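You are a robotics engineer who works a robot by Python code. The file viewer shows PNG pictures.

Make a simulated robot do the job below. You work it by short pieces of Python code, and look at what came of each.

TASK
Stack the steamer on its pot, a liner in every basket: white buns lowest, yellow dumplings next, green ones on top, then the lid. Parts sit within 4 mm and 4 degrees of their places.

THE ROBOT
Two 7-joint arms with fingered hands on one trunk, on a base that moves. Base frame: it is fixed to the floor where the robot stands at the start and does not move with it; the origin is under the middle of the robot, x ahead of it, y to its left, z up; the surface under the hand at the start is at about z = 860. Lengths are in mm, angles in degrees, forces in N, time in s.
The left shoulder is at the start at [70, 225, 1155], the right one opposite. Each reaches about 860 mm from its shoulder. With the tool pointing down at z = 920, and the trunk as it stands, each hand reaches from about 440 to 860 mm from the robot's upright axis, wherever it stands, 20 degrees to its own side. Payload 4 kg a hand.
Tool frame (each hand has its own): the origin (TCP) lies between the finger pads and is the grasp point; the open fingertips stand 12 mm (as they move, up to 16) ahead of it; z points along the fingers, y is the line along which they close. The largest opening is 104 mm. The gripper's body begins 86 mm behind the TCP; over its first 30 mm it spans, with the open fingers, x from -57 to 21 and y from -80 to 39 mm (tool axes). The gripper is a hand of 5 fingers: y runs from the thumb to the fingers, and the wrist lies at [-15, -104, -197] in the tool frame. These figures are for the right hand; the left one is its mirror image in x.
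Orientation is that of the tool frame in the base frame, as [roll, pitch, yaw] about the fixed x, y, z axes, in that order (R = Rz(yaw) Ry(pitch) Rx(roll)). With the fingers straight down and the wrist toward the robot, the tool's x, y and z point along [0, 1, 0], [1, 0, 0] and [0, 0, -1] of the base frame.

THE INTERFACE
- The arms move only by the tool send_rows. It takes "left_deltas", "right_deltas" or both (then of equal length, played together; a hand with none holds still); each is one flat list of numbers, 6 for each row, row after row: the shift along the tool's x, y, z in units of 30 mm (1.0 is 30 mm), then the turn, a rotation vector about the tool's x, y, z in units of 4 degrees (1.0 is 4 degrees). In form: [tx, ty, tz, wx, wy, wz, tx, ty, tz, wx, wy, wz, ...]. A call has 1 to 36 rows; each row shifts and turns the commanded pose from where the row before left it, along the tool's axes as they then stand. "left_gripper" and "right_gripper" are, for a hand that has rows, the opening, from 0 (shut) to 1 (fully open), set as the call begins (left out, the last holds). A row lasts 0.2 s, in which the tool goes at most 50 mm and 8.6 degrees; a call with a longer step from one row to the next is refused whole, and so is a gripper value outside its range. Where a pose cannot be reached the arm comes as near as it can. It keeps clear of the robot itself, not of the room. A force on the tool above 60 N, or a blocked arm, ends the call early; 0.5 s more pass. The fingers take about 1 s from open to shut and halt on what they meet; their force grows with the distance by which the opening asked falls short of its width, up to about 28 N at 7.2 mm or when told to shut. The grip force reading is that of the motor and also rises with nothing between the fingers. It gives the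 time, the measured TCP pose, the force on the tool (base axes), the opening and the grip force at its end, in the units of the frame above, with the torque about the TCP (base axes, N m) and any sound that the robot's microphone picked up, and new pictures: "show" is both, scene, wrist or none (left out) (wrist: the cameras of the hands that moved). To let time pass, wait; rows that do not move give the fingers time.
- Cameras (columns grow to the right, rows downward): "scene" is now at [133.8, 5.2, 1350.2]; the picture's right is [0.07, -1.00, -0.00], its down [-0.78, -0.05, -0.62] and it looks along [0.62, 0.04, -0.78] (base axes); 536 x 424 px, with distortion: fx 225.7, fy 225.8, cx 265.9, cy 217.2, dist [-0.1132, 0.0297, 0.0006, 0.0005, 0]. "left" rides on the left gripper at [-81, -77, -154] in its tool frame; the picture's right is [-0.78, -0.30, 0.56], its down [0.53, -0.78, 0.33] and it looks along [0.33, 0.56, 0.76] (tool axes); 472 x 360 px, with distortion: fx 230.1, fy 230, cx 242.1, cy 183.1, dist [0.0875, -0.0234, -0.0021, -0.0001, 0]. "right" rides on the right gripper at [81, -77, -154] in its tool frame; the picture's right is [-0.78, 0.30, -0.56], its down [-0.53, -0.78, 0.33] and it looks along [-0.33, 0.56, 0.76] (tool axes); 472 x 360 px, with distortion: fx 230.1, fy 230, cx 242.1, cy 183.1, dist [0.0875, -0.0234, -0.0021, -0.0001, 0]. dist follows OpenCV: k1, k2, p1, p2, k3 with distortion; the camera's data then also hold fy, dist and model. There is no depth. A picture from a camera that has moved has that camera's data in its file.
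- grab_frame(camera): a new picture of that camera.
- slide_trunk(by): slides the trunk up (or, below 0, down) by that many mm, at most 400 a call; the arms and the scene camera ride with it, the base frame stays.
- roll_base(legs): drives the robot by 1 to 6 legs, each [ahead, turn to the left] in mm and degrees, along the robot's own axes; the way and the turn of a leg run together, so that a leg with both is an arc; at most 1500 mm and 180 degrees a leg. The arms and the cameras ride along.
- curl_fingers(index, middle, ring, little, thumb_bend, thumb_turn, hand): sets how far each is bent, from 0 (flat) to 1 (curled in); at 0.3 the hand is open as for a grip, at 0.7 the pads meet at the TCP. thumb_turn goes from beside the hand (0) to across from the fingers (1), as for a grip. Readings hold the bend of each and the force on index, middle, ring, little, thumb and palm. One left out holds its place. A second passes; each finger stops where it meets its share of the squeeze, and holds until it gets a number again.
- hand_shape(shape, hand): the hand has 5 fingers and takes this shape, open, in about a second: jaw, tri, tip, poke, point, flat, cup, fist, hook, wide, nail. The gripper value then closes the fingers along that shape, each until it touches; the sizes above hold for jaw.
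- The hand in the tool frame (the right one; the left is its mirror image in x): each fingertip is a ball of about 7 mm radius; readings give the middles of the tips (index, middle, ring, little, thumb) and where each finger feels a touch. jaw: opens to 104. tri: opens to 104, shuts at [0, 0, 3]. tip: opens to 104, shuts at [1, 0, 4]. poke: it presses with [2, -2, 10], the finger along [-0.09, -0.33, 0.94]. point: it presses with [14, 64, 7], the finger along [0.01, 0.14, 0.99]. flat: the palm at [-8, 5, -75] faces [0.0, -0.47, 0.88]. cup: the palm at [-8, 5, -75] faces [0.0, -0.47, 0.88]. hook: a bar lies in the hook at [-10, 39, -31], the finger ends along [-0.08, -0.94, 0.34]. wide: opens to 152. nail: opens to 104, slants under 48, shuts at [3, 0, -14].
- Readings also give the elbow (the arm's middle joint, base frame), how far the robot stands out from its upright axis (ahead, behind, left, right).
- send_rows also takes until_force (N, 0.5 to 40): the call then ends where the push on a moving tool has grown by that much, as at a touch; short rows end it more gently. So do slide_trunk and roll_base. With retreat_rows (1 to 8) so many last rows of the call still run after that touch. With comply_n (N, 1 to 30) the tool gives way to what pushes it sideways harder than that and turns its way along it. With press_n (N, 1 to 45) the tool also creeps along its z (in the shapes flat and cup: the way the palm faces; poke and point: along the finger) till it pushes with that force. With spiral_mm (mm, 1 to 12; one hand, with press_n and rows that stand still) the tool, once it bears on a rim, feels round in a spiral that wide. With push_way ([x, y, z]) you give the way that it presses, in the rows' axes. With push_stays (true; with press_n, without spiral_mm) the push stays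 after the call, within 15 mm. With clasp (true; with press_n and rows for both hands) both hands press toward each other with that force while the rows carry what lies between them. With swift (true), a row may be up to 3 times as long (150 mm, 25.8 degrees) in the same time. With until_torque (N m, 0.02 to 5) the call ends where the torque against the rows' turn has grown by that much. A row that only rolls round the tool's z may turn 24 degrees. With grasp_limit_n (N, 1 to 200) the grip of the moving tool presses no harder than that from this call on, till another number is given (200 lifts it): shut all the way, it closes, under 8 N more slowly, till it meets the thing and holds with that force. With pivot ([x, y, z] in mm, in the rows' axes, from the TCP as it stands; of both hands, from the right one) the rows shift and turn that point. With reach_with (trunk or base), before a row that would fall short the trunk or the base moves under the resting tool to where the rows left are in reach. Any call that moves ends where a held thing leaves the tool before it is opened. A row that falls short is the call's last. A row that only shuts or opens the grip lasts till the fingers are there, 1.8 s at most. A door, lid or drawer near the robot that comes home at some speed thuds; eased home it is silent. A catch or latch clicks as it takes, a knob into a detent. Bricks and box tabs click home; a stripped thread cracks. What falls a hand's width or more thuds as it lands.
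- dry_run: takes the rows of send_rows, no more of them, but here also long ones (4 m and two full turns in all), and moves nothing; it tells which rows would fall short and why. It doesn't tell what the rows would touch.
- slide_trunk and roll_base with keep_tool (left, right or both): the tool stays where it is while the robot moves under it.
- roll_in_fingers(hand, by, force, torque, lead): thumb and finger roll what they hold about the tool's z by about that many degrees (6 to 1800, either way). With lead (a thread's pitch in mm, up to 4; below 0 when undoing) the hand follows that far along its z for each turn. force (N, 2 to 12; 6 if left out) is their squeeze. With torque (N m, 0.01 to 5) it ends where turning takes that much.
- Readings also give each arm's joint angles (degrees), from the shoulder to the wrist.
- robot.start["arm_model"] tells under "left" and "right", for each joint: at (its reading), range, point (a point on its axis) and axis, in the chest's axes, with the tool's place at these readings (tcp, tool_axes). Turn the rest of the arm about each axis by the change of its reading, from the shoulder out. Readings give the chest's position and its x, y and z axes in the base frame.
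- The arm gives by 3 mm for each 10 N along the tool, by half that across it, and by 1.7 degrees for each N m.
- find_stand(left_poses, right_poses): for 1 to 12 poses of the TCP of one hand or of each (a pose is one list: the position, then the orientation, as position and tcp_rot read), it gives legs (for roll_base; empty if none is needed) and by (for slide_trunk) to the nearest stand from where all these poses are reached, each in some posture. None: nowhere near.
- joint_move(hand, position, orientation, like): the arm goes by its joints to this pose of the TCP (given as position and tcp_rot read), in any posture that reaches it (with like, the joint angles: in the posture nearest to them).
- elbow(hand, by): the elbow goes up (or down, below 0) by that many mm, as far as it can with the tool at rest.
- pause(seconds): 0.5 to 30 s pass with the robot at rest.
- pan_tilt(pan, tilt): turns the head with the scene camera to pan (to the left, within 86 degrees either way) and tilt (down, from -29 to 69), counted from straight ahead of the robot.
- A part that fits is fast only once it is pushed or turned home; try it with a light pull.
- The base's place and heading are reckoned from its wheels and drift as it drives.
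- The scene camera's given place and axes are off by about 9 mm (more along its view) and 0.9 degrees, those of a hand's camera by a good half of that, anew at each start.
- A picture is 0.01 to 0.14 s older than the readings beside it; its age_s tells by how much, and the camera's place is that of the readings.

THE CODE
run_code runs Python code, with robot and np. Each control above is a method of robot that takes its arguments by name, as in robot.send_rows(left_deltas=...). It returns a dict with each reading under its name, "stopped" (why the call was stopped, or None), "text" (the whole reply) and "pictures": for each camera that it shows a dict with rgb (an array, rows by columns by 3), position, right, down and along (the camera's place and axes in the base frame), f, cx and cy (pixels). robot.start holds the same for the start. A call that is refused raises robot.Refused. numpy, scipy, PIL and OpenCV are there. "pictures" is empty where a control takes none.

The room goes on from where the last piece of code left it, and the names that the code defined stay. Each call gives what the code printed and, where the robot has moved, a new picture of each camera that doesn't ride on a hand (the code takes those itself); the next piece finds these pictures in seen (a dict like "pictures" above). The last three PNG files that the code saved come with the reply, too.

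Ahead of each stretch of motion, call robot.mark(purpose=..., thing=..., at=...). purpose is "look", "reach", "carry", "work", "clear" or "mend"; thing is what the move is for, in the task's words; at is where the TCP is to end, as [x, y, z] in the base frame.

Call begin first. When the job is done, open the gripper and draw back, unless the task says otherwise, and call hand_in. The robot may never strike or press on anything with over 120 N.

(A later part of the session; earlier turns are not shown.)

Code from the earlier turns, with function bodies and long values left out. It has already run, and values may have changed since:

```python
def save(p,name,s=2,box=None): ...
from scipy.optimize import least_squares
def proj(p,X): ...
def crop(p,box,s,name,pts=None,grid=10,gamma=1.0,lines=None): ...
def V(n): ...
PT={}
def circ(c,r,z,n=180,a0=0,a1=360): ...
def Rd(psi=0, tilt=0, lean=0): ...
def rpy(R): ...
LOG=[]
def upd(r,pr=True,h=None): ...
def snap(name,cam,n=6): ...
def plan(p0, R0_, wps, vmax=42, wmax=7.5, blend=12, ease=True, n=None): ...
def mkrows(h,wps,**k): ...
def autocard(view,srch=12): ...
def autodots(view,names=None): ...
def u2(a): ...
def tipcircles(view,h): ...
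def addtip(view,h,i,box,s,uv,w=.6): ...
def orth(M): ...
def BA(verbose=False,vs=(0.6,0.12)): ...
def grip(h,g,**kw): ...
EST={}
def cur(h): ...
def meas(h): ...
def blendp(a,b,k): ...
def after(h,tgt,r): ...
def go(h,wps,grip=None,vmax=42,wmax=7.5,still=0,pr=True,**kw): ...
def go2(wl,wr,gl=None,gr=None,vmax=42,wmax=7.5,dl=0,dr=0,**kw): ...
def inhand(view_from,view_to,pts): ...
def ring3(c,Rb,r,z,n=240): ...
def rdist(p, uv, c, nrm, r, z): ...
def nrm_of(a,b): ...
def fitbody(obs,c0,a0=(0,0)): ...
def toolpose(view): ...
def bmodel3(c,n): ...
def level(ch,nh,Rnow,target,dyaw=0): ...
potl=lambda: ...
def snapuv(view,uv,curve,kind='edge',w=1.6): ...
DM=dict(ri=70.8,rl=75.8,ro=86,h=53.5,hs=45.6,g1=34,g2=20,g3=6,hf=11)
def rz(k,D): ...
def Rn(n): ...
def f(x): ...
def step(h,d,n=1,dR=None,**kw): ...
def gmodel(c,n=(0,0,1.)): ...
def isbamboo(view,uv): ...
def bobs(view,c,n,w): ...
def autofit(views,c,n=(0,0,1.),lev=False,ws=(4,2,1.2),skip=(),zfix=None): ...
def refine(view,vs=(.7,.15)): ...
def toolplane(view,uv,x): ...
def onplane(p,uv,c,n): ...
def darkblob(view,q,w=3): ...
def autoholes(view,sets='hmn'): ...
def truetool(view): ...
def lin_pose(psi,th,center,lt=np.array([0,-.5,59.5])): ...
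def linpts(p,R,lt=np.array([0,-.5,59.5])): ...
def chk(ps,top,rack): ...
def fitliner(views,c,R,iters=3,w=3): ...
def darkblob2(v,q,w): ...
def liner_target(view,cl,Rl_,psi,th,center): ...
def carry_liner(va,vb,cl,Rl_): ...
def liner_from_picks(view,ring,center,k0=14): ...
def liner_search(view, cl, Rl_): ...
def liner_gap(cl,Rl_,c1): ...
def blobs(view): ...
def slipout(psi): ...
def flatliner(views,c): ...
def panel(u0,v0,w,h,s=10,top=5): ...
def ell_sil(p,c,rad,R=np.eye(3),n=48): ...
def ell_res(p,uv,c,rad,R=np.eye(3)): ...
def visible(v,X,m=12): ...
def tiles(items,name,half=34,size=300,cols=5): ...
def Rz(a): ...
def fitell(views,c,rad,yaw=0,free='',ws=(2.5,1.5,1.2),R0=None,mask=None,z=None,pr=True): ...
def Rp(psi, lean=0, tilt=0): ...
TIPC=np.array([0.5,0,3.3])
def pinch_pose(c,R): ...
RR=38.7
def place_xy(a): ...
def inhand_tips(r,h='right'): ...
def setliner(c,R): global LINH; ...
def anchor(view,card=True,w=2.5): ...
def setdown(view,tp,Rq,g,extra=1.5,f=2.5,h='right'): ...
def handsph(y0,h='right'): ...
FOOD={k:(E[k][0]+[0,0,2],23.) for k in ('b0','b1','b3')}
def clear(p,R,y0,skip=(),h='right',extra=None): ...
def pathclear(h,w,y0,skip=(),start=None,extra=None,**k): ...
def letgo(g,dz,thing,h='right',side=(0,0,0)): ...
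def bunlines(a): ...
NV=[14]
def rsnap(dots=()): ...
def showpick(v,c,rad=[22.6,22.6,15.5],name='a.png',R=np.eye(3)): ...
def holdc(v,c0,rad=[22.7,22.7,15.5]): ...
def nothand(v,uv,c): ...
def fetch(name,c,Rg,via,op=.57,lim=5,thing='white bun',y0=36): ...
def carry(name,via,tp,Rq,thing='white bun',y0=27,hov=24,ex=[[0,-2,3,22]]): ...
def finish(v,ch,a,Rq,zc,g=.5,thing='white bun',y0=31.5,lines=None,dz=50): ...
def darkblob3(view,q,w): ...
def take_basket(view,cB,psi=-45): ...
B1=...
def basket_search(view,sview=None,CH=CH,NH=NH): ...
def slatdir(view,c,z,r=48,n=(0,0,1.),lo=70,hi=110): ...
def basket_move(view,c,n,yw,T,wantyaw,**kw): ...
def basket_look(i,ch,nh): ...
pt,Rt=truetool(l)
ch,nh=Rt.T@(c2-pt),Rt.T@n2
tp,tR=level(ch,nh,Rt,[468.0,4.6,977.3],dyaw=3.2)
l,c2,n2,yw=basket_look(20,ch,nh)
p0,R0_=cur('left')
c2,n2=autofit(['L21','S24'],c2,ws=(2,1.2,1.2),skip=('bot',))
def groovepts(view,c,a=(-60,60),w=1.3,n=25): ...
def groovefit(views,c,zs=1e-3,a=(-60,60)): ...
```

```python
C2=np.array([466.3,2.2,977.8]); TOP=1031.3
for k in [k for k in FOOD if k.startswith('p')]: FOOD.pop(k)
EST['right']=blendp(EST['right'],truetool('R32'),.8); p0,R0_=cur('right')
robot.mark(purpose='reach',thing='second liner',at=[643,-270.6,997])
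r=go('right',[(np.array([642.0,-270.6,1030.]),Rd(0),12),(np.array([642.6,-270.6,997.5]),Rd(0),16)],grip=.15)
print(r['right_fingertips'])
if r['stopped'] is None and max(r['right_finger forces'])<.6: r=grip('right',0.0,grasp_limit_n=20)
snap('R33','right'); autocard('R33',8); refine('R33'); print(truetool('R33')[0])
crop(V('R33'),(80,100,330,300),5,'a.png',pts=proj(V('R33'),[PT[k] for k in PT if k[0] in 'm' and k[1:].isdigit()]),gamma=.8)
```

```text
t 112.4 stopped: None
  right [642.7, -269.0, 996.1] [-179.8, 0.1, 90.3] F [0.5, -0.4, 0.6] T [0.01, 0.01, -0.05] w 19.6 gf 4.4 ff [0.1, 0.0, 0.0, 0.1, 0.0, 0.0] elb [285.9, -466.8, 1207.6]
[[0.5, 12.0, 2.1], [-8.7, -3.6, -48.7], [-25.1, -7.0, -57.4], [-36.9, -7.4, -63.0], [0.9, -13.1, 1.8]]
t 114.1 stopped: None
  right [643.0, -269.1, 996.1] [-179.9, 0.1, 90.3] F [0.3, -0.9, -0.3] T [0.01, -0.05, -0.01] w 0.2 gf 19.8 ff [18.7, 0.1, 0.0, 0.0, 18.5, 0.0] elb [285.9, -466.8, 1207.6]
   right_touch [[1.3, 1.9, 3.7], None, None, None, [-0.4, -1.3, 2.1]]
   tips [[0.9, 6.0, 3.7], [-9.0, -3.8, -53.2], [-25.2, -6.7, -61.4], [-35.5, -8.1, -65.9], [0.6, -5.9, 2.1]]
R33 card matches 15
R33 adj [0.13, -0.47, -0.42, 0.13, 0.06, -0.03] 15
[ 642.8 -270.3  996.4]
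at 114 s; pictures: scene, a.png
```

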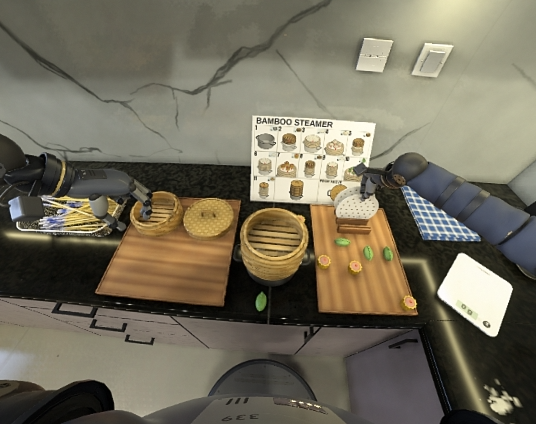

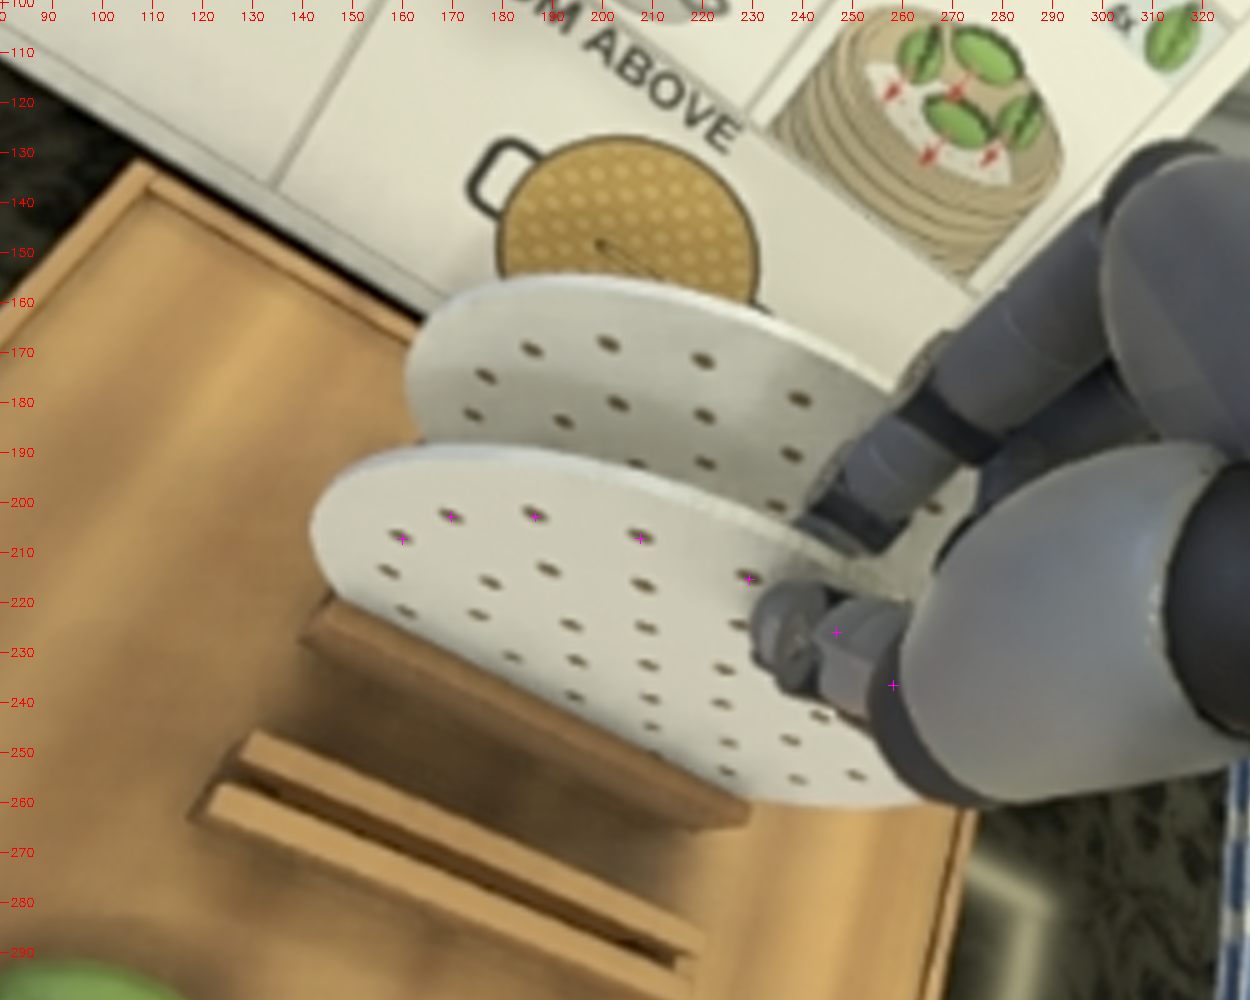

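```python
import inspect
NV[0]=33
save(V('R33'),'a.png',2); save(V('S24'),'b.png',2)
```

```text
at 114 s; pictures: a.png, b.png
```

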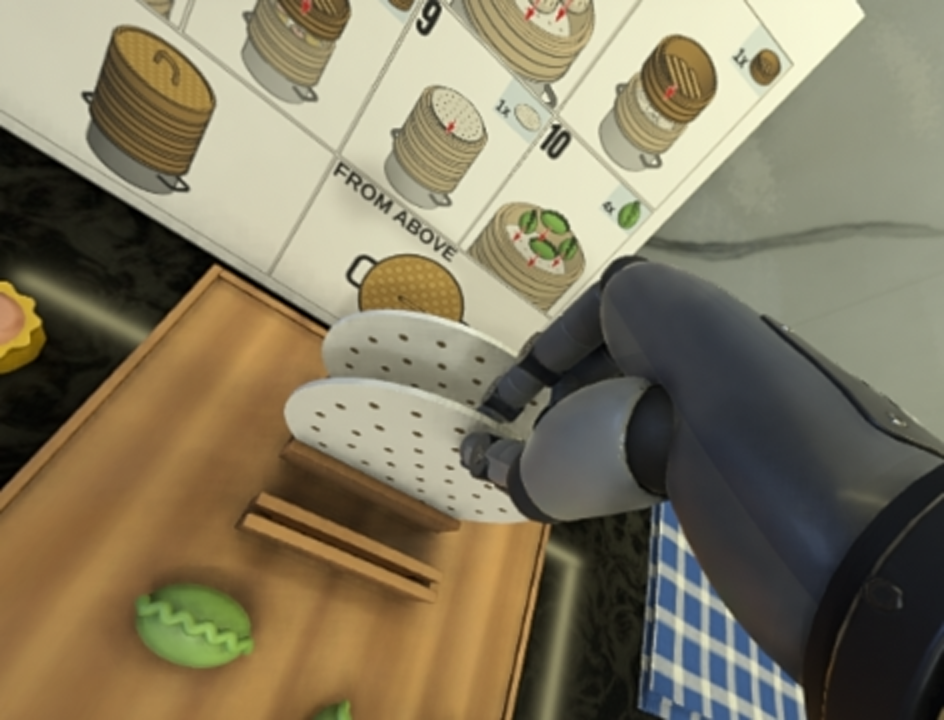

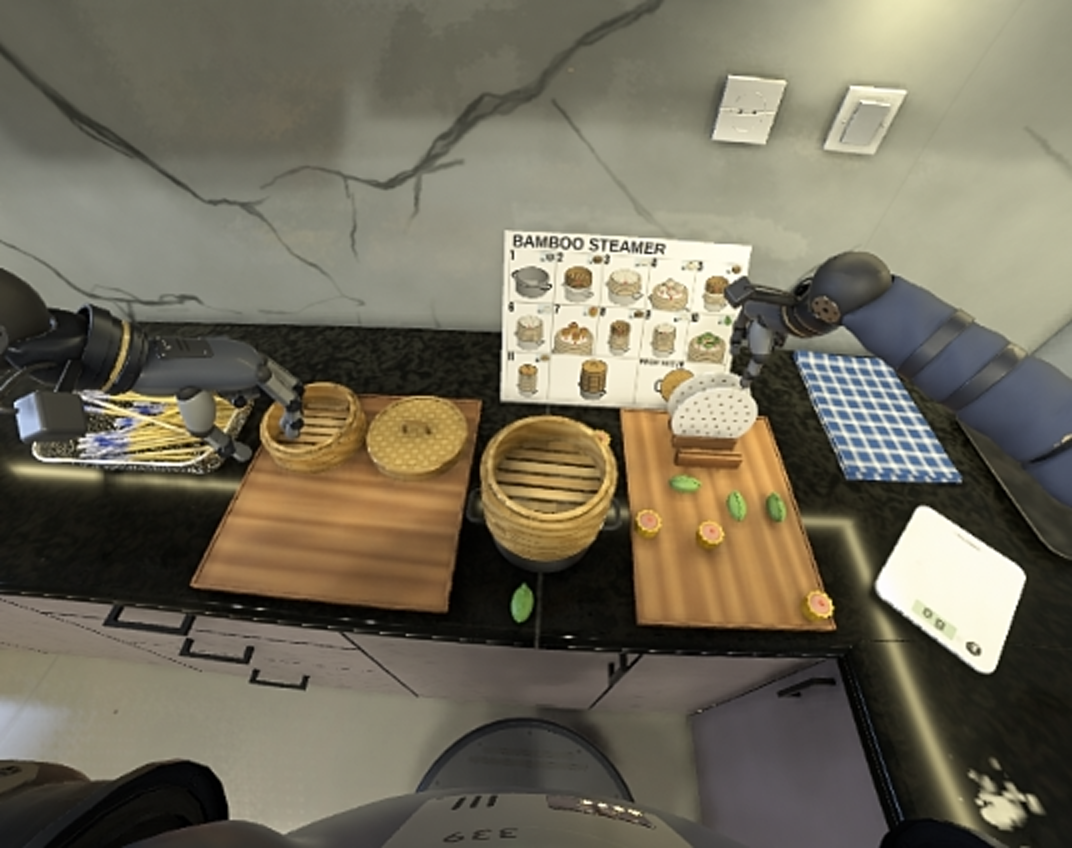

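```python
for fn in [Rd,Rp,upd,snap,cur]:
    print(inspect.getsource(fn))
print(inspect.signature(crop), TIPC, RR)
EST['right']=truetool('R33'); p0,R0_=cur('right'); print(p0,rpy(R0_))
C1=C2.copy()
hp,hR=lin_pose(55,48,[C2[0]+3,C2[1]+4,TOP+30+69*np.sin(np.radians(62))+6])
print(hp)
w=[(p0+[0,0,42],None,25),([570,-247,TOP+100],Rd(10,8)),([470,-130,TOP+145],Rd(45,38)),(hp,hR)]
ps=plan(p0,R0_,w); chk(ps,TOP,[682.5])
print(robot.dry_run(right_deltas=mkrows('right',w))['text'])
```

```text
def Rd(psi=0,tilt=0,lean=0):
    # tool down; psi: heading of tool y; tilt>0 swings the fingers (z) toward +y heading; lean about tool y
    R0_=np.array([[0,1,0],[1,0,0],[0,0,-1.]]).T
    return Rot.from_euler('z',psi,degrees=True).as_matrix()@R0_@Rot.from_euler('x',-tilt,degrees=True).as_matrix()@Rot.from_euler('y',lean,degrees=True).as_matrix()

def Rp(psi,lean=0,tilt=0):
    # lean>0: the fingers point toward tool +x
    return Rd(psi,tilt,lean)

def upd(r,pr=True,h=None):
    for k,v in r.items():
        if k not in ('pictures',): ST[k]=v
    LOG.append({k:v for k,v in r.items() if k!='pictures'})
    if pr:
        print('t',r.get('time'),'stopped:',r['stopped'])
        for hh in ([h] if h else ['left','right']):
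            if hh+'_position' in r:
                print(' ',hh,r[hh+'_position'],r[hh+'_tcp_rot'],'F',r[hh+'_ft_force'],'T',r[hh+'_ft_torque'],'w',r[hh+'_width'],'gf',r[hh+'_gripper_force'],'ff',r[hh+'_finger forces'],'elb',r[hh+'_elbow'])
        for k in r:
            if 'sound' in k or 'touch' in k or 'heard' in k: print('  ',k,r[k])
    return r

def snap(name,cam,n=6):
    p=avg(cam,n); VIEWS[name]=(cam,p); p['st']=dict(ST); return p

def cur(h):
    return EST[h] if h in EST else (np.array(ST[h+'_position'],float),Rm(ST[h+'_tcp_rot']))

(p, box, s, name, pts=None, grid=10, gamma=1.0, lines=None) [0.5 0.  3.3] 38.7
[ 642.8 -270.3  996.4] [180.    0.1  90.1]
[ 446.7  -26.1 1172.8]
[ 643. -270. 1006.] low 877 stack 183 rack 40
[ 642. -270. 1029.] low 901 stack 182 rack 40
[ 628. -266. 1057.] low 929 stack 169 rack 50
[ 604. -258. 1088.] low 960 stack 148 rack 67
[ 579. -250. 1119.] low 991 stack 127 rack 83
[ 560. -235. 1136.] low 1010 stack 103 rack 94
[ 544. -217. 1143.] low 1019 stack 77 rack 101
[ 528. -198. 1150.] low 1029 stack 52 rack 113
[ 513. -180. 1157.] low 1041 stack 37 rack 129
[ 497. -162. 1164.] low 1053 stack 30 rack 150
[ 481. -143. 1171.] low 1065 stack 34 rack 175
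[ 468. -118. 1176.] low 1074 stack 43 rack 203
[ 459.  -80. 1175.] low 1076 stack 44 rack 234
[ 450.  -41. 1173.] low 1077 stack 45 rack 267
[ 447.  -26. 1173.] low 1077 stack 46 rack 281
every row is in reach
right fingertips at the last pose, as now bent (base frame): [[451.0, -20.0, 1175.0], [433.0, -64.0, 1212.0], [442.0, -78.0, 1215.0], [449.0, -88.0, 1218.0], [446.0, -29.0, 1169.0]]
at 114 s; pictures: scene
```

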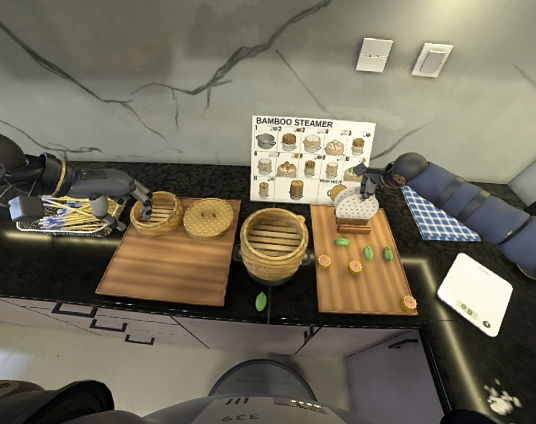

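```python
hp,hR=lin_pose(56,38,[C2[0]+3,C2[1]+4,TOP+26+69*np.sin(np.radians(52))+10])
w=[(p0+[0,0,42],None,22),([570,-247,TOP+100],Rd(10,8)),([470,-130,TOP+132],Rd(45,38)),(hp,hR)]
ps=plan(p0,R0_,w,vmax=36,wmax=6); print(len(ps)); chk(ps[-8:],TOP,[682.5])
d=robot.dry_run(right_deltas=mkrows('right',w,vmax=36,wmax=6))['text']; print(d[:40])
assert 'every row is in reach' in d
robot.mark(purpose='carry',thing='liner',at=hp.tolist())
r=go('right',w,vmax=36,wmax=6); RACK=[682.5]
snap('R34','right'); snap('L22','left'); snap('S25','scene')
for v in ('R34','L22','S25'): autocard(v,8); autodots(v); refine(v)
pt,Rt=truetool('R34'); print(pt,rpy(Rt))
cl,Rl_=liner_search('R34',pt+Rt@[0,-1.5,58.5],Rt@np.array([[1,0,0],[0,0,1],[0,-1,0.]]).T)
print('in hand',Rt.T@(cl-pt),Rt.T@Rl_[:,2])
for v,n in (('R34','a.png'),('L22','b.png')):
    crop(V(v),(0,0,472,360),2,n,grid=0,lines=[proj(V(v),ring3(cl,Rl_,69,0,72)),proj(V(v),circ(C2,72,TOP,60))])
```

```text
18
[ 510. -177. 1150.] low 1035 stack 32 rack 129
[ 498. -162. 1154.] low 1043 stack 24 rack 145
[ 485. -148. 1158.] low 1051 stack 23 rack 163
[ 473. -132. 1162.] low 1059 stack 28 rack 183
[ 463. -106. 1162.] low 1066 stack 34 rack 208
[ 455.  -75. 1161.] low 1071 stack 40 rack 237
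[ 446.  -44. 1159.] low 1077 stack 46 rack 267
[ 443.  -32. 1159.] low 1079 stack 48 rack 279
every row is in reach
right fingertips a
t 118.1 stopped: None
  right [443.9, -32.6, 1160.2] [127.9, -0.2, 146.0] F [0.2, -0.4, 0.1] T [0.03, 0.03, 0.0] w 0.2 gf 19.7 ff [18.9, 0.1, 0.0, 0.1, 19.2, 0.0] elb [202.1, -501.2, 1158.5]
   right_touch [[1.2, 2.0, 3.1], None, None, None, [0.0, -0.7, 2.0]]
R34 card matches 19
R34 adj [0.35, 0.02, 0.8, 0.13, 0.08, -0.05] 19
L22 card matches 40
L22 siu2 [5.3 1.3]
L22 adj [0.05, -0.41, 0.01, 0.04, 0.12, 0.01] 41
S25 card matches 48
S25 siu2 [-0.1  0.2]
S25 siu3 [-0.2 -0.1]
S25 siu4 [0.  0.2]
S25 adj [0.08, -0.03, 0.12, -0.0, 0.01, -0.01] 51
[ 442.3  -33.4 1160.1] [127.8  -0.1 145.9]
score 22.8
liner [ 466.2   -0.7 1118.3] slope 48.6 falls toward 72.2 med 0.06 {'R34': 32}
in hand [-1.5 -8.1 57.6] [-0.2 -1.  -0.2]
at 118 s; pictures: scene, a.png, b.png
```

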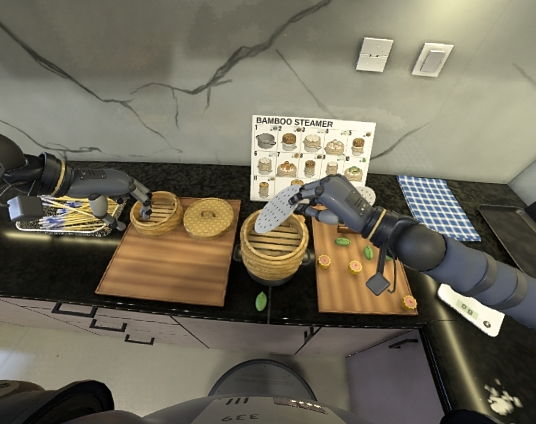

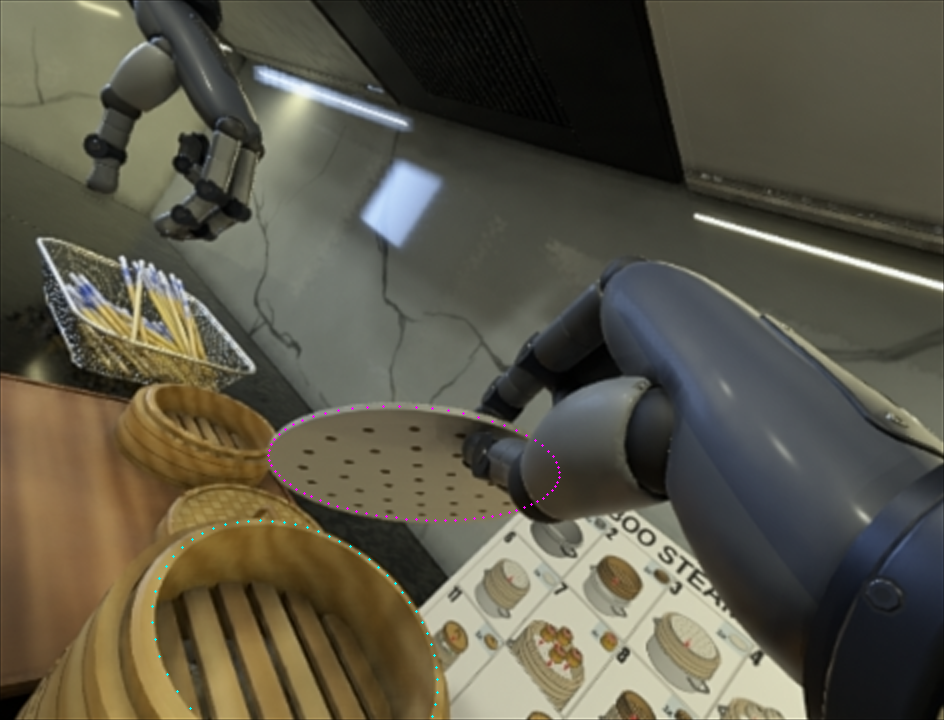

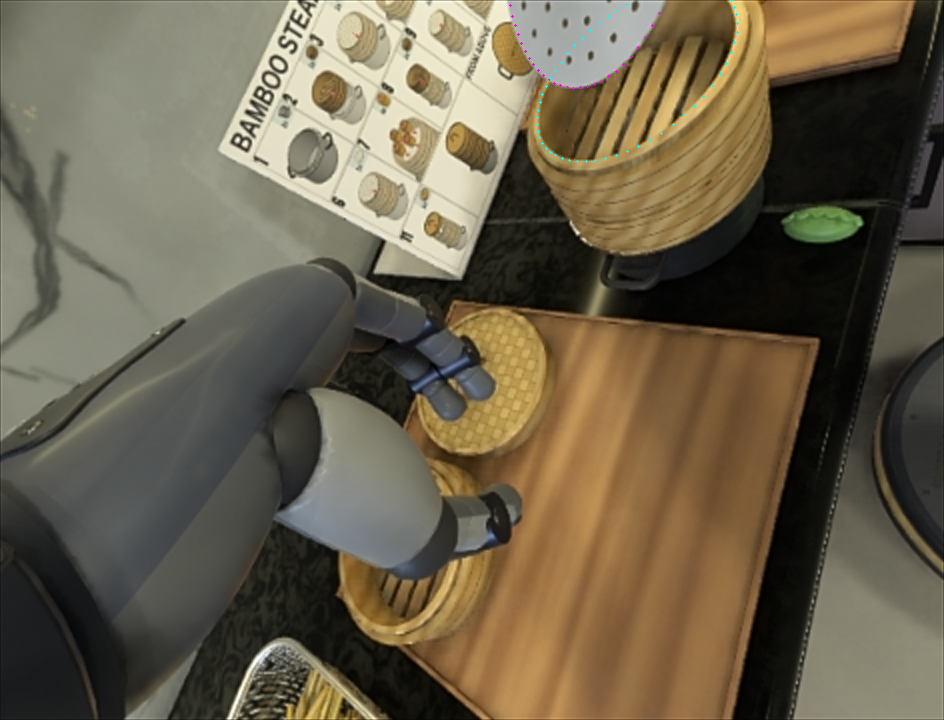

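```python
cl2,Rl2=fitliner(['R34','L22','S25'],cl,Rl_,w=1.5)
cb,nb=autofit(['R34','L22','S25'],C2,lev=True,ws=(2,1.2,1.2),skip=('bot',))[:2]
print(cb)
fl=C2[2]+14
for psi,th in ((56,36),(60,36),(64,36)):
    cen=np.r_[C2[:2]+4.5*u2(psi)[:2],fl+69*np.sin(np.radians(th))+1]
    tp,tR=liner_target('R34',cl2,Rl2,psi,th,cen); print(psi,tp,rpy(tR),sorted([(round(v,1),k) for k,v in clear(tp,tR,8).items()])[:2])
pt,Rt=truetool('R34'); print(Rt.T@(cl2-pt),Rt.T@Rl2[:,2]*100)
print([ (l['right_position'],l['right_tcp_rot']) for l in LOG if 'right_position' in l][8:22])
```

```text
liner [ 466.    -1.  1118.5] slope 48.5 falls toward 72.2 med 0.17 {'R34': 32, 'L22': 7, 'S25': 29}
['R34', 'L22', 'S25'] centre [466.6   1.4 976.4] tilt [-0. -0.] med 0.12 n 121
[466.6   1.4 976.4]
56 [ 442.3  -33.3 1066.5] [117.2 -10.9 140.2] [(16.4, 'stack'), (125.8, 'handle')]
60 [ 444.9  -34.9 1066.5] [117.2 -10.9 144.2] [(16.4, 'stack'), (124.7, 'handle')]
64 [ 447.5  -36.3 1066.5] [117.2 -10.9 148.2] [(16.4, 'stack'), (123.8, 'handle')]
[-1.6 -8.2 57.2] [-21.1 -96.4 -16.2]
[([460.1, -388.2, 1213.5], [-179.8, 0.1, 90.0]), ([460.0, -388.2, 1213.5], [-179.8, 0.1, 90.0]), ([459.9, -387.8, 1213.9], [-179.9, 0.1, 90.0]), ([460.0, -388.1, 1213.6], [-179.8, 0.1, 90.0]), ([599.3, -270.1, 1036.0], [-179.8, 0.1, 90.0]), ([603.4, -271.0, 997.3], [179.7, -0.1, 90.1]), ([603.8, -271.3, 997.5], [179.7, 0.0, 90.0]), ([441.2, -33.4, 1094.7], [126.7, 0.0, 145.3]), ([445.8, -36.9, 1047.8], [115.8, -13.1, 135.3]), ([445.6, -31.7, 1028.0], [115.8, -12.9, 135.3]), ([444.3, -30.7, 1019.0], [113.2, 5.5, 148.0]), ([444.4, -30.7, 1018.8], [113.3, 5.5, 148.2]), ([403.2, -94.0, 1046.4], [113.4, 5.5, 148.1]), ([403.3, -94.0, 1046.2], [113.3, 5.5, 148.2])]
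at 118 s; pictures: none, as the robot has not moved
```

```python
C2=np.array([466.4,1.9,977.6]); C1=C2.copy(); fl=C2[2]+14
psi,th=60,36
cen=np.r_[C2[:2]+4.5*u2(psi)[:2],fl+69*np.sin(np.radians(th))+1]
tp,tR=liner_target('R34',cl2,Rl2,psi,th,cen)
EST['right']=blendp(EST['right'],truetool('R34'),.85)
robot.mark(purpose='carry',thing='liner',at=tp.tolist())
r=go('right',[(tp+[0,0,50],tR),(tp+[0,0,18],tR)],vmax=14,wmax=3.5)
snap('R35','right'); snap('L23','left'); snap('S26','scene')
for v in ('R35','L23','S26'): autocard(v,8); autodots(v,['siu2','siu3'] if v[0]=='S' else ['siu3']); refine(v)
cl,Rl_=carry_liner('R34','R35',cl2,Rl2)
cl,Rl_=liner_search('R35',cl,Rl_)
cl3,Rl3=fitliner(['R35','L23','S26'],cl,Rl_,w=1.5)
pt,Rt=truetool('R35'); print('in hand',Rt.T@(cl3-pt),Rt.T@Rl3[:,2]*100)
liner_gap(cl3,Rl3,C2); print('want',cen)
for v,n in (('R35','a.png'),('L23','b.png')):
    crop(V(v),(0,0,472,360),2,n,grid=0,lines=[proj(V(v),ring3(cl3,Rl3,69,0,72)),proj(V(v),circ(C2,71,TOP,60))])
```

```text
t 120.2 stopped: None
  right [447.2, -34.5, 1085.0] [117.2, -11.0, 144.1] F [1.1, 0.2, 0.0] T [-0.04, -0.01, -0.01] w 0.2 gf 20.2 ff [19.2, 0.1, 0.1, 0.0, 19.4, 0.0] elb [121.6, -456.0, 1055.9]
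   right_touch [[0.4, 2.0, 3.4], None, None, None, [-0.5, -1.6, 2.6]]
R35 card matches 8
R35 adj [0.27, -0.31, 0.02, 0.14, 0.17, -0.03] 8
L23 card matches 41
L23 adj [0.19, -0.02, -0.17, 0.06, 0.08, 0.07] 41
S26 card matches 59
S26 siu2 [-0.2  0.1]
S26 adj [0.02, -0.02, -0.12, -0.01, 0.02, -0.01] 60
score 28.2
liner [ 468.9    5.5 1052.3] slope 36.6 falls toward 58.6 med 0.07 {'R35': 31}
liner [ 469.     5.6 1052.2] slope 36.5 falls toward 58.4 med 0.1 {'R35': 31, 'L23': 27, 'S26': 32}
in hand [-1.5 -8.5 57.6] [-19.9 -96.5 -17.1]
low edge [ 497.7   53.  1011.1] r 59.9 max r under rim 68.2 at -4 offset [2.6 3.7]
want [ 468.6    5.8 1033.2]
at 120 s; pictures: scene, a.png, b.png
```

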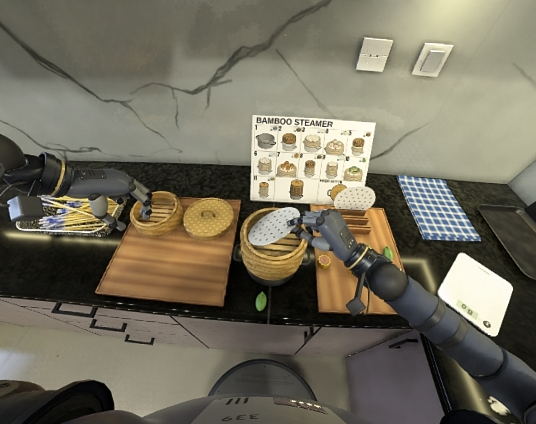

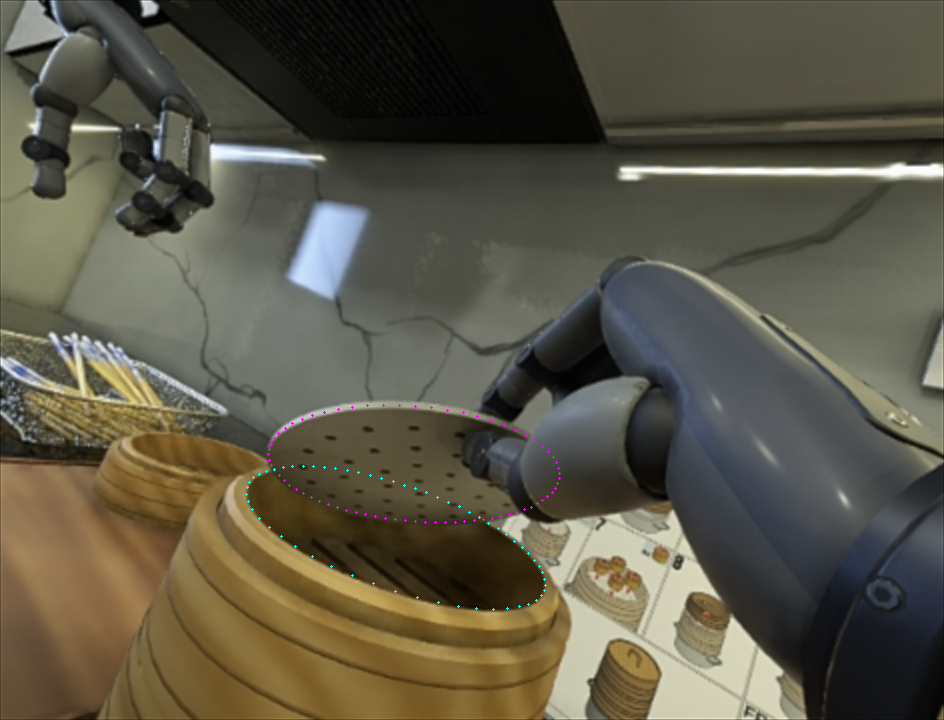

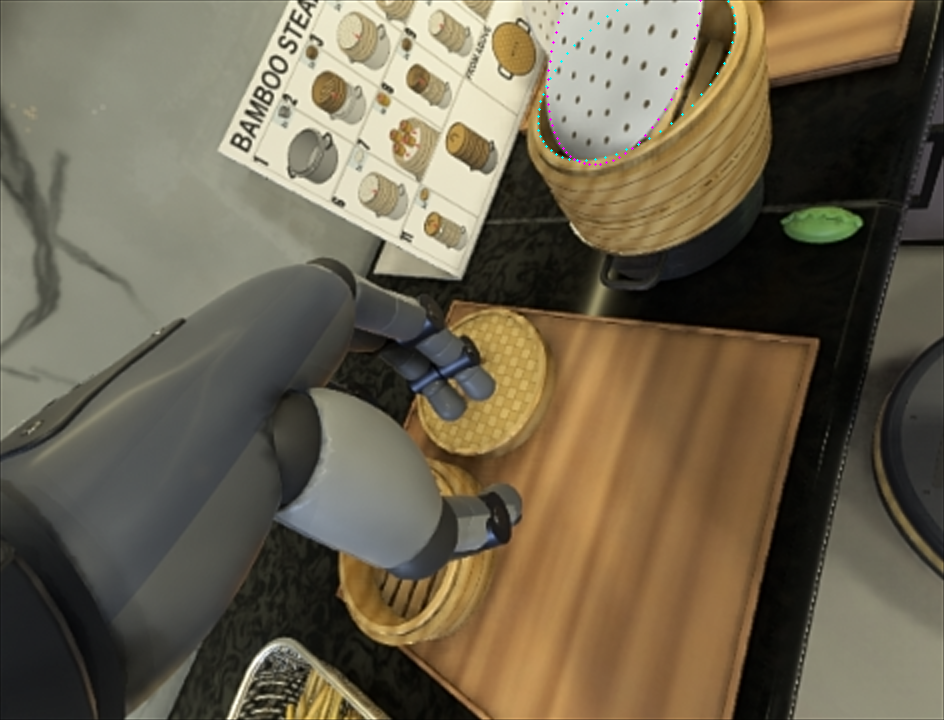

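```python
tp,tR=liner_target('R35',cl3,Rl3,59,36,np.r_[C2[:2]+5*u2(59)[:2],fl+69*np.sin(np.radians(36))+0.3])
EST['right']=blendp(EST['right'],truetool('R35'),.85); print(tp-cur('right')[0])
robot.mark(purpose='carry',thing='liner',at=tp.tolist())
r=go('right',[(tp,tR)],vmax=6,wmax=2,until_force=3)
snap('R36','right'); snap('L24','left'); snap('S27','scene')
for v in ('R36','L24','S27'): autocard(v,8); refine(v)
cl,Rl_=carry_liner('R35','R36',cl3,Rl3)
cl,Rl_=liner_search('R36',cl,Rl_)
cl4,Rl4=fitliner(['R36','L24','S27'],cl,Rl_,w=1.5)
pt,Rt=truetool('R36'); print('in hand',Rt.T@(cl4-pt),Rt.T@Rl4[:,2]*100)
liner_gap(cl4,Rl4,C2)
for v,n in (('R36','a.png'),('L24','b.png')):
    crop(V(v),(0,0,472,360),2,n,grid=0,lines=[proj(V(v),ring3(cl4,Rl4,69,0,72)),proj(V(v),circ(C2,71,TOP,60))])
```

```text
[ -1.    0.7 -20. ]
t 121.5 stopped: None
  right [444.8, -34.4, 1064.4] [116.6, -10.2, 143.8] F [0.7, 0.0, 0.0] T [-0.01, 0.01, 0.0] w 0.2 gf 19.7 ff [19.2, 0.1, 0.1, 0.0, 19.4, 0.0] elb [108.3, -448.1, 1037.8]
   right_touch [[0.9, 2.2, 3.1], None, None, None, [-0.5, -0.8, 2.8]]
R36 card matches 7
R36 adj [0.17, -0.16, -0.01, 0.03, 0.05, -0.08] 7
L24 card matches 41
L24 adj [0.2, 0.01, -0.21, 0.06, 0.09, 0.07] 41
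S27 card matches 60
S27 adj [-0.01, 0.01, -0.16, -0.0, 0.02, -0.02] 60
score 28.6
liner [ 468.7    6.2 1032.1] slope 35.8 falls toward 59.1 med 0.1 {'R36': 30}
liner [ 468.9    6.2 1032.2] slope 35.8 falls toward 59.1 med 0.11 {'R36': 30, 'L24': 30, 'S27': 30}
in hand [-1.5 -8.2 57.7] [-19.8 -96.6 -16.7]
low edge [498.8  53.5 991.8] r 60.9 max r under rim 69.6 at 137 offset [2.5 4.3]
at 122 s; pictures: scene, a.png, b.png
```

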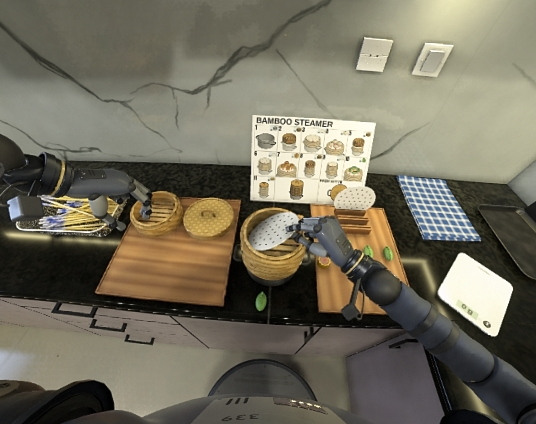

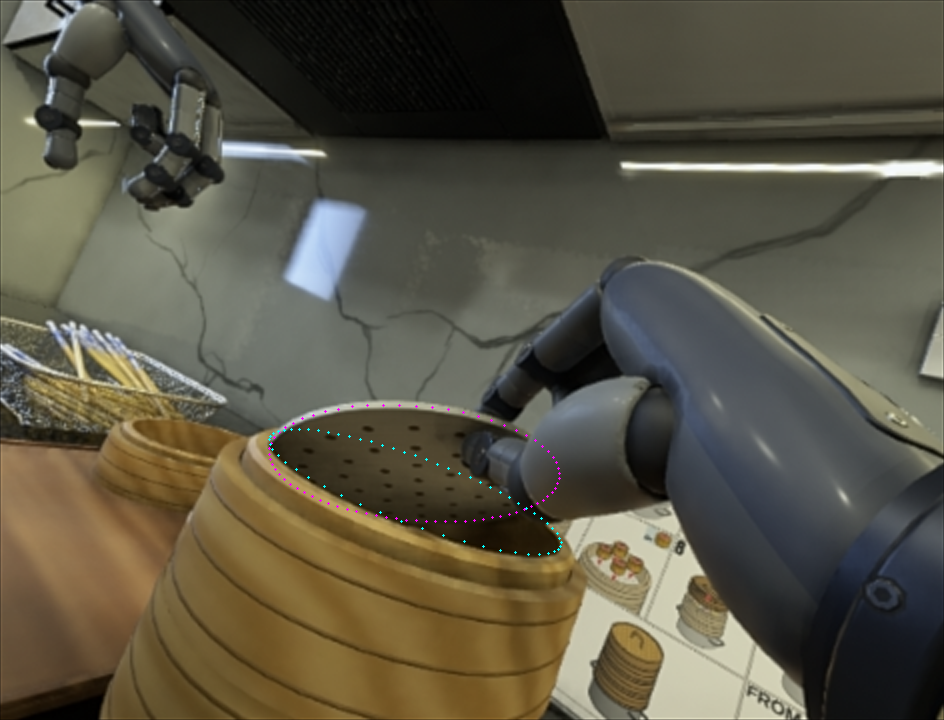

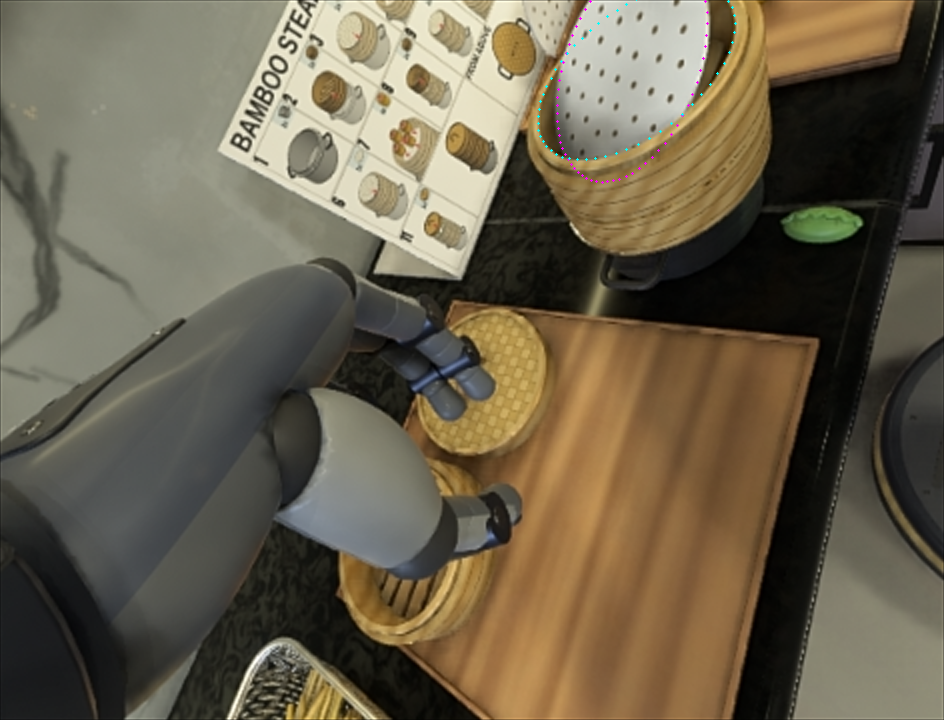

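```python
EST['right']=blendp(EST['right'],truetool('R36'),.7)
robot.mark(purpose='clear',thing='liner',at=cur('right')[0].tolist())
r=grip('right',0.13)
snap('R37','right'); snap('L25','left')
for v in ('R37','L25'): autocard(v,8); refine(v)
cl,Rl_=liner_search('R37',cl4,Rl4)
cl5,Rl5=fitliner(['R37','L25'],cl,Rl_,w=1.5)
pt,Rt=truetool('R37'); print('in hand',Rt.T@(cl5-pt),Rt.T@Rl5[:,2]*100)
liner_gap(cl5,Rl5,C2)
for v,n in (('R37','a.png'),('L25','b.png')):
    crop(V(v),(0,0,472,360),2,n,grid=0,lines=[proj(V(v),ring3(cl5,Rl5,69,0,72)),proj(V(v),circ(C2,71,TOP,60))])
```

```text
t 123.0 stopped: None
  right [444.9, -34.4, 1064.3] [116.6, -10.2, 143.7] F [0.1, -0.4, -0.5] T [0.02, -0.01, 0.04] w 15.0 gf 0.1 ff [0.0, 0.0, 0.1, 0.0, 0.1, 0.1] elb [110.9, -447.7, 1039.9]
   tips [[1.0, 14.0, 4.2], [-8.2, -3.5, -50.2], [-24.9, -6.8, -57.6], [-37.2, -8.0, -63.8], [-0.2, -14.9, 2.3]]
R37 card matches 6
R37 adj [0.18, -0.16, -0.01, 0.03, 0.05, -0.09] 6
L25 card matches 41
L25 adj [0.2, -0.01, -0.15, 0.05, 0.09, 0.07] 41
score 11.2
liner [ 468.9    6.5 1028.5] slope 32.4 falls toward 51.4 med 0.09 {'R37': 27}
liner [ 468.8    6.5 1028.6] slope 32.3 falls toward 51.4 med 0.08 {'R37': 27, 'L25': 30}
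in hand [ -1.9 -11.2  59.3] [-12.8 -98.6 -10.3]
low edge [505.9  51.4 991.6] r 63.4 max r under rim 70.5 at 129 offset [2.4 4.6]
at 123 s; pictures: scene, a.png, b.png
```

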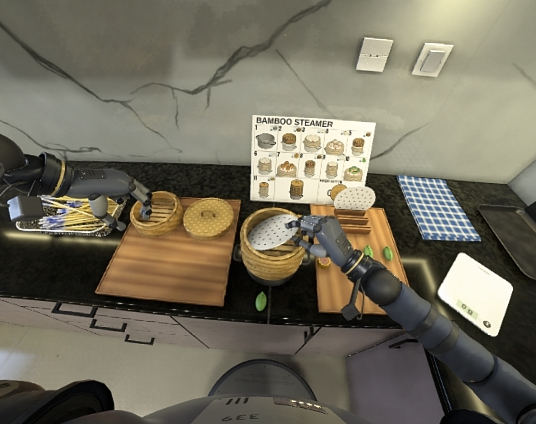

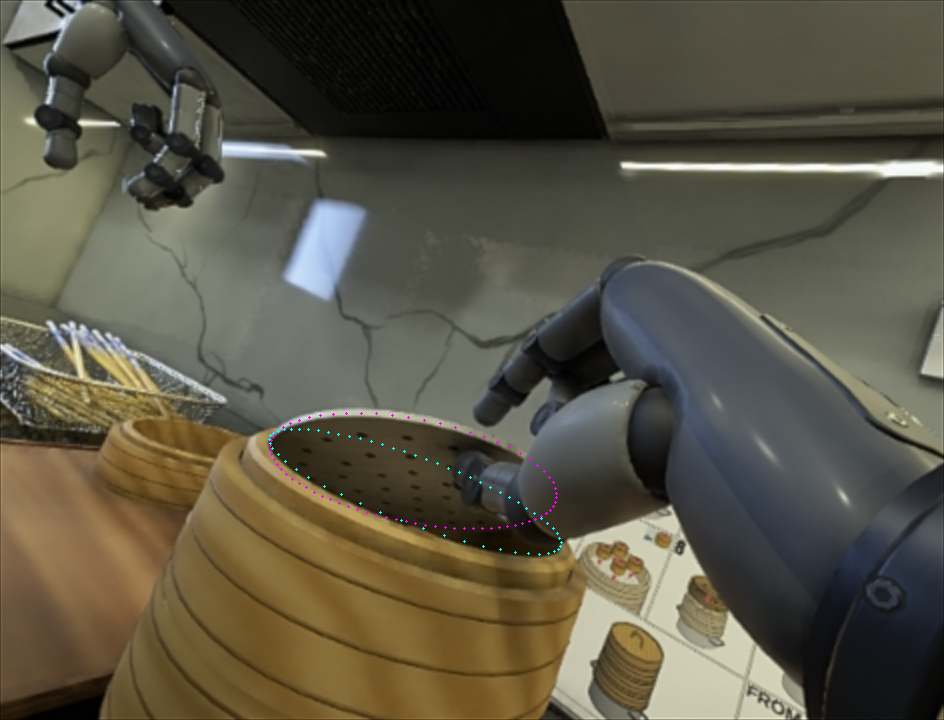

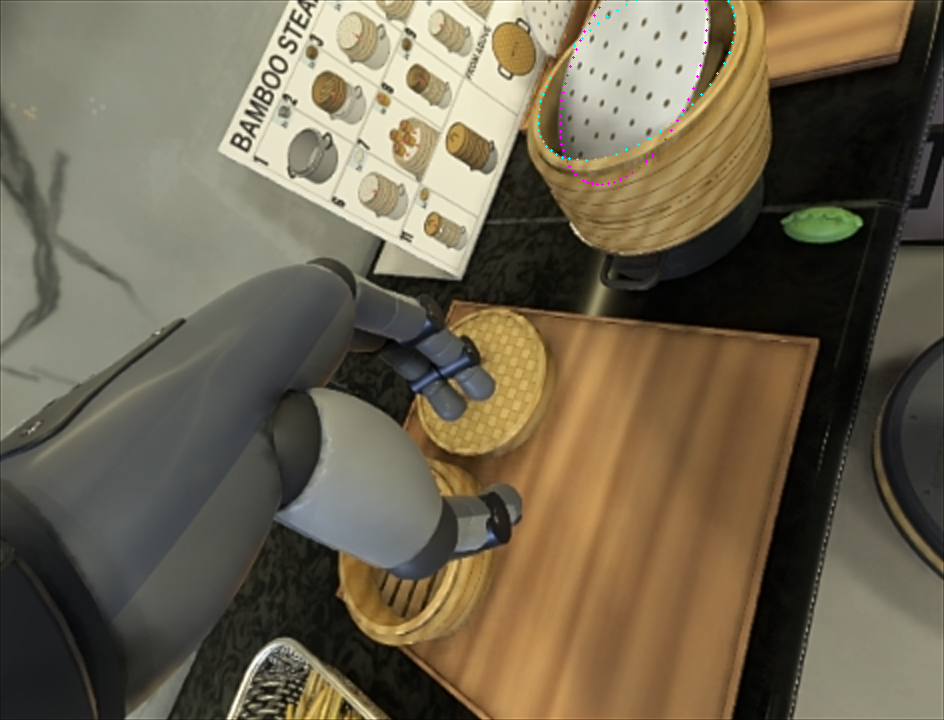

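```python
p0,R0_=cur('right'); CB=np.r_[C2[:2],0]
m=min(clear(p0-t*u2(55)+[0,0,-1],R0_,14)['stack'] for t in range(0,50,4)); print('room',m); assert m>3
r=slipout(55)
snap('R38','right'); snap('L26','left'); snap('S28','scene')
for v in ('R38','L26','S28'): autocard(v,8); refine(v)
lin2,Rlin2=flatliner(['L26','S28'],np.array([C2[0],C2[1],C2[2]+15.6]))
for v,n in (('L26','b.png'),):
    crop(V(v),(220,0,420,160),5,n,grid=0,lines=[proj(V(v),ring3(lin2,Rlin2,69,0,72)),proj(V(v),circ(C2,71,TOP,60))])
crop(V('S28'),(220,190,340,300),8,'a.png',grid=0,lines=[proj(V('S28'),ring3(lin2,Rlin2,69,0,72)),proj(V('S28'),circ(C2,71,TOP,60))])
cb,nb=autofit(['R38','L26','S28'],C2,lev=False,ws=(2,1.2,1.2),skip=('bot',))[:2]
```

```text
room 9.066652258684675
t 124.1 stopped: None
  right [401.9, -96.9, 1093.6] [116.6, -10.2, 143.7] F [-0.2, 0.5, -1.1] T [-0.03, -0.03, -0.02] w 15.1 gf 0.1 ff [0.1, 0.1, 0.1, 0.0, 0.0, 0.0] elb [46.6, -495.4, 1093.7]
R38 card matches 10
R38 adj [0.19, -0.1, 0.26, 0.09, 0.05, -0.06] 10
L26 card matches 41
L26 adj [0.2, -0.01, -0.13, 0.05, 0.09, 0.06] 41
S28 card matches 61
S28 adj [-0.01, -0.03, -0.03, -0.01, 0.01, -0.03] 61
liner [466.7   1.2 991.7] slope 0.2 falls toward -91.3 med 0.08 {'L26': 26, 'S28': 33}
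['R38', 'L26', 'S28'] centre [466.5   1.1 977.8] tilt [0.1 0.5] med 0.2 n 143
at 124 s; pictures: scene, b.png, a.png
```

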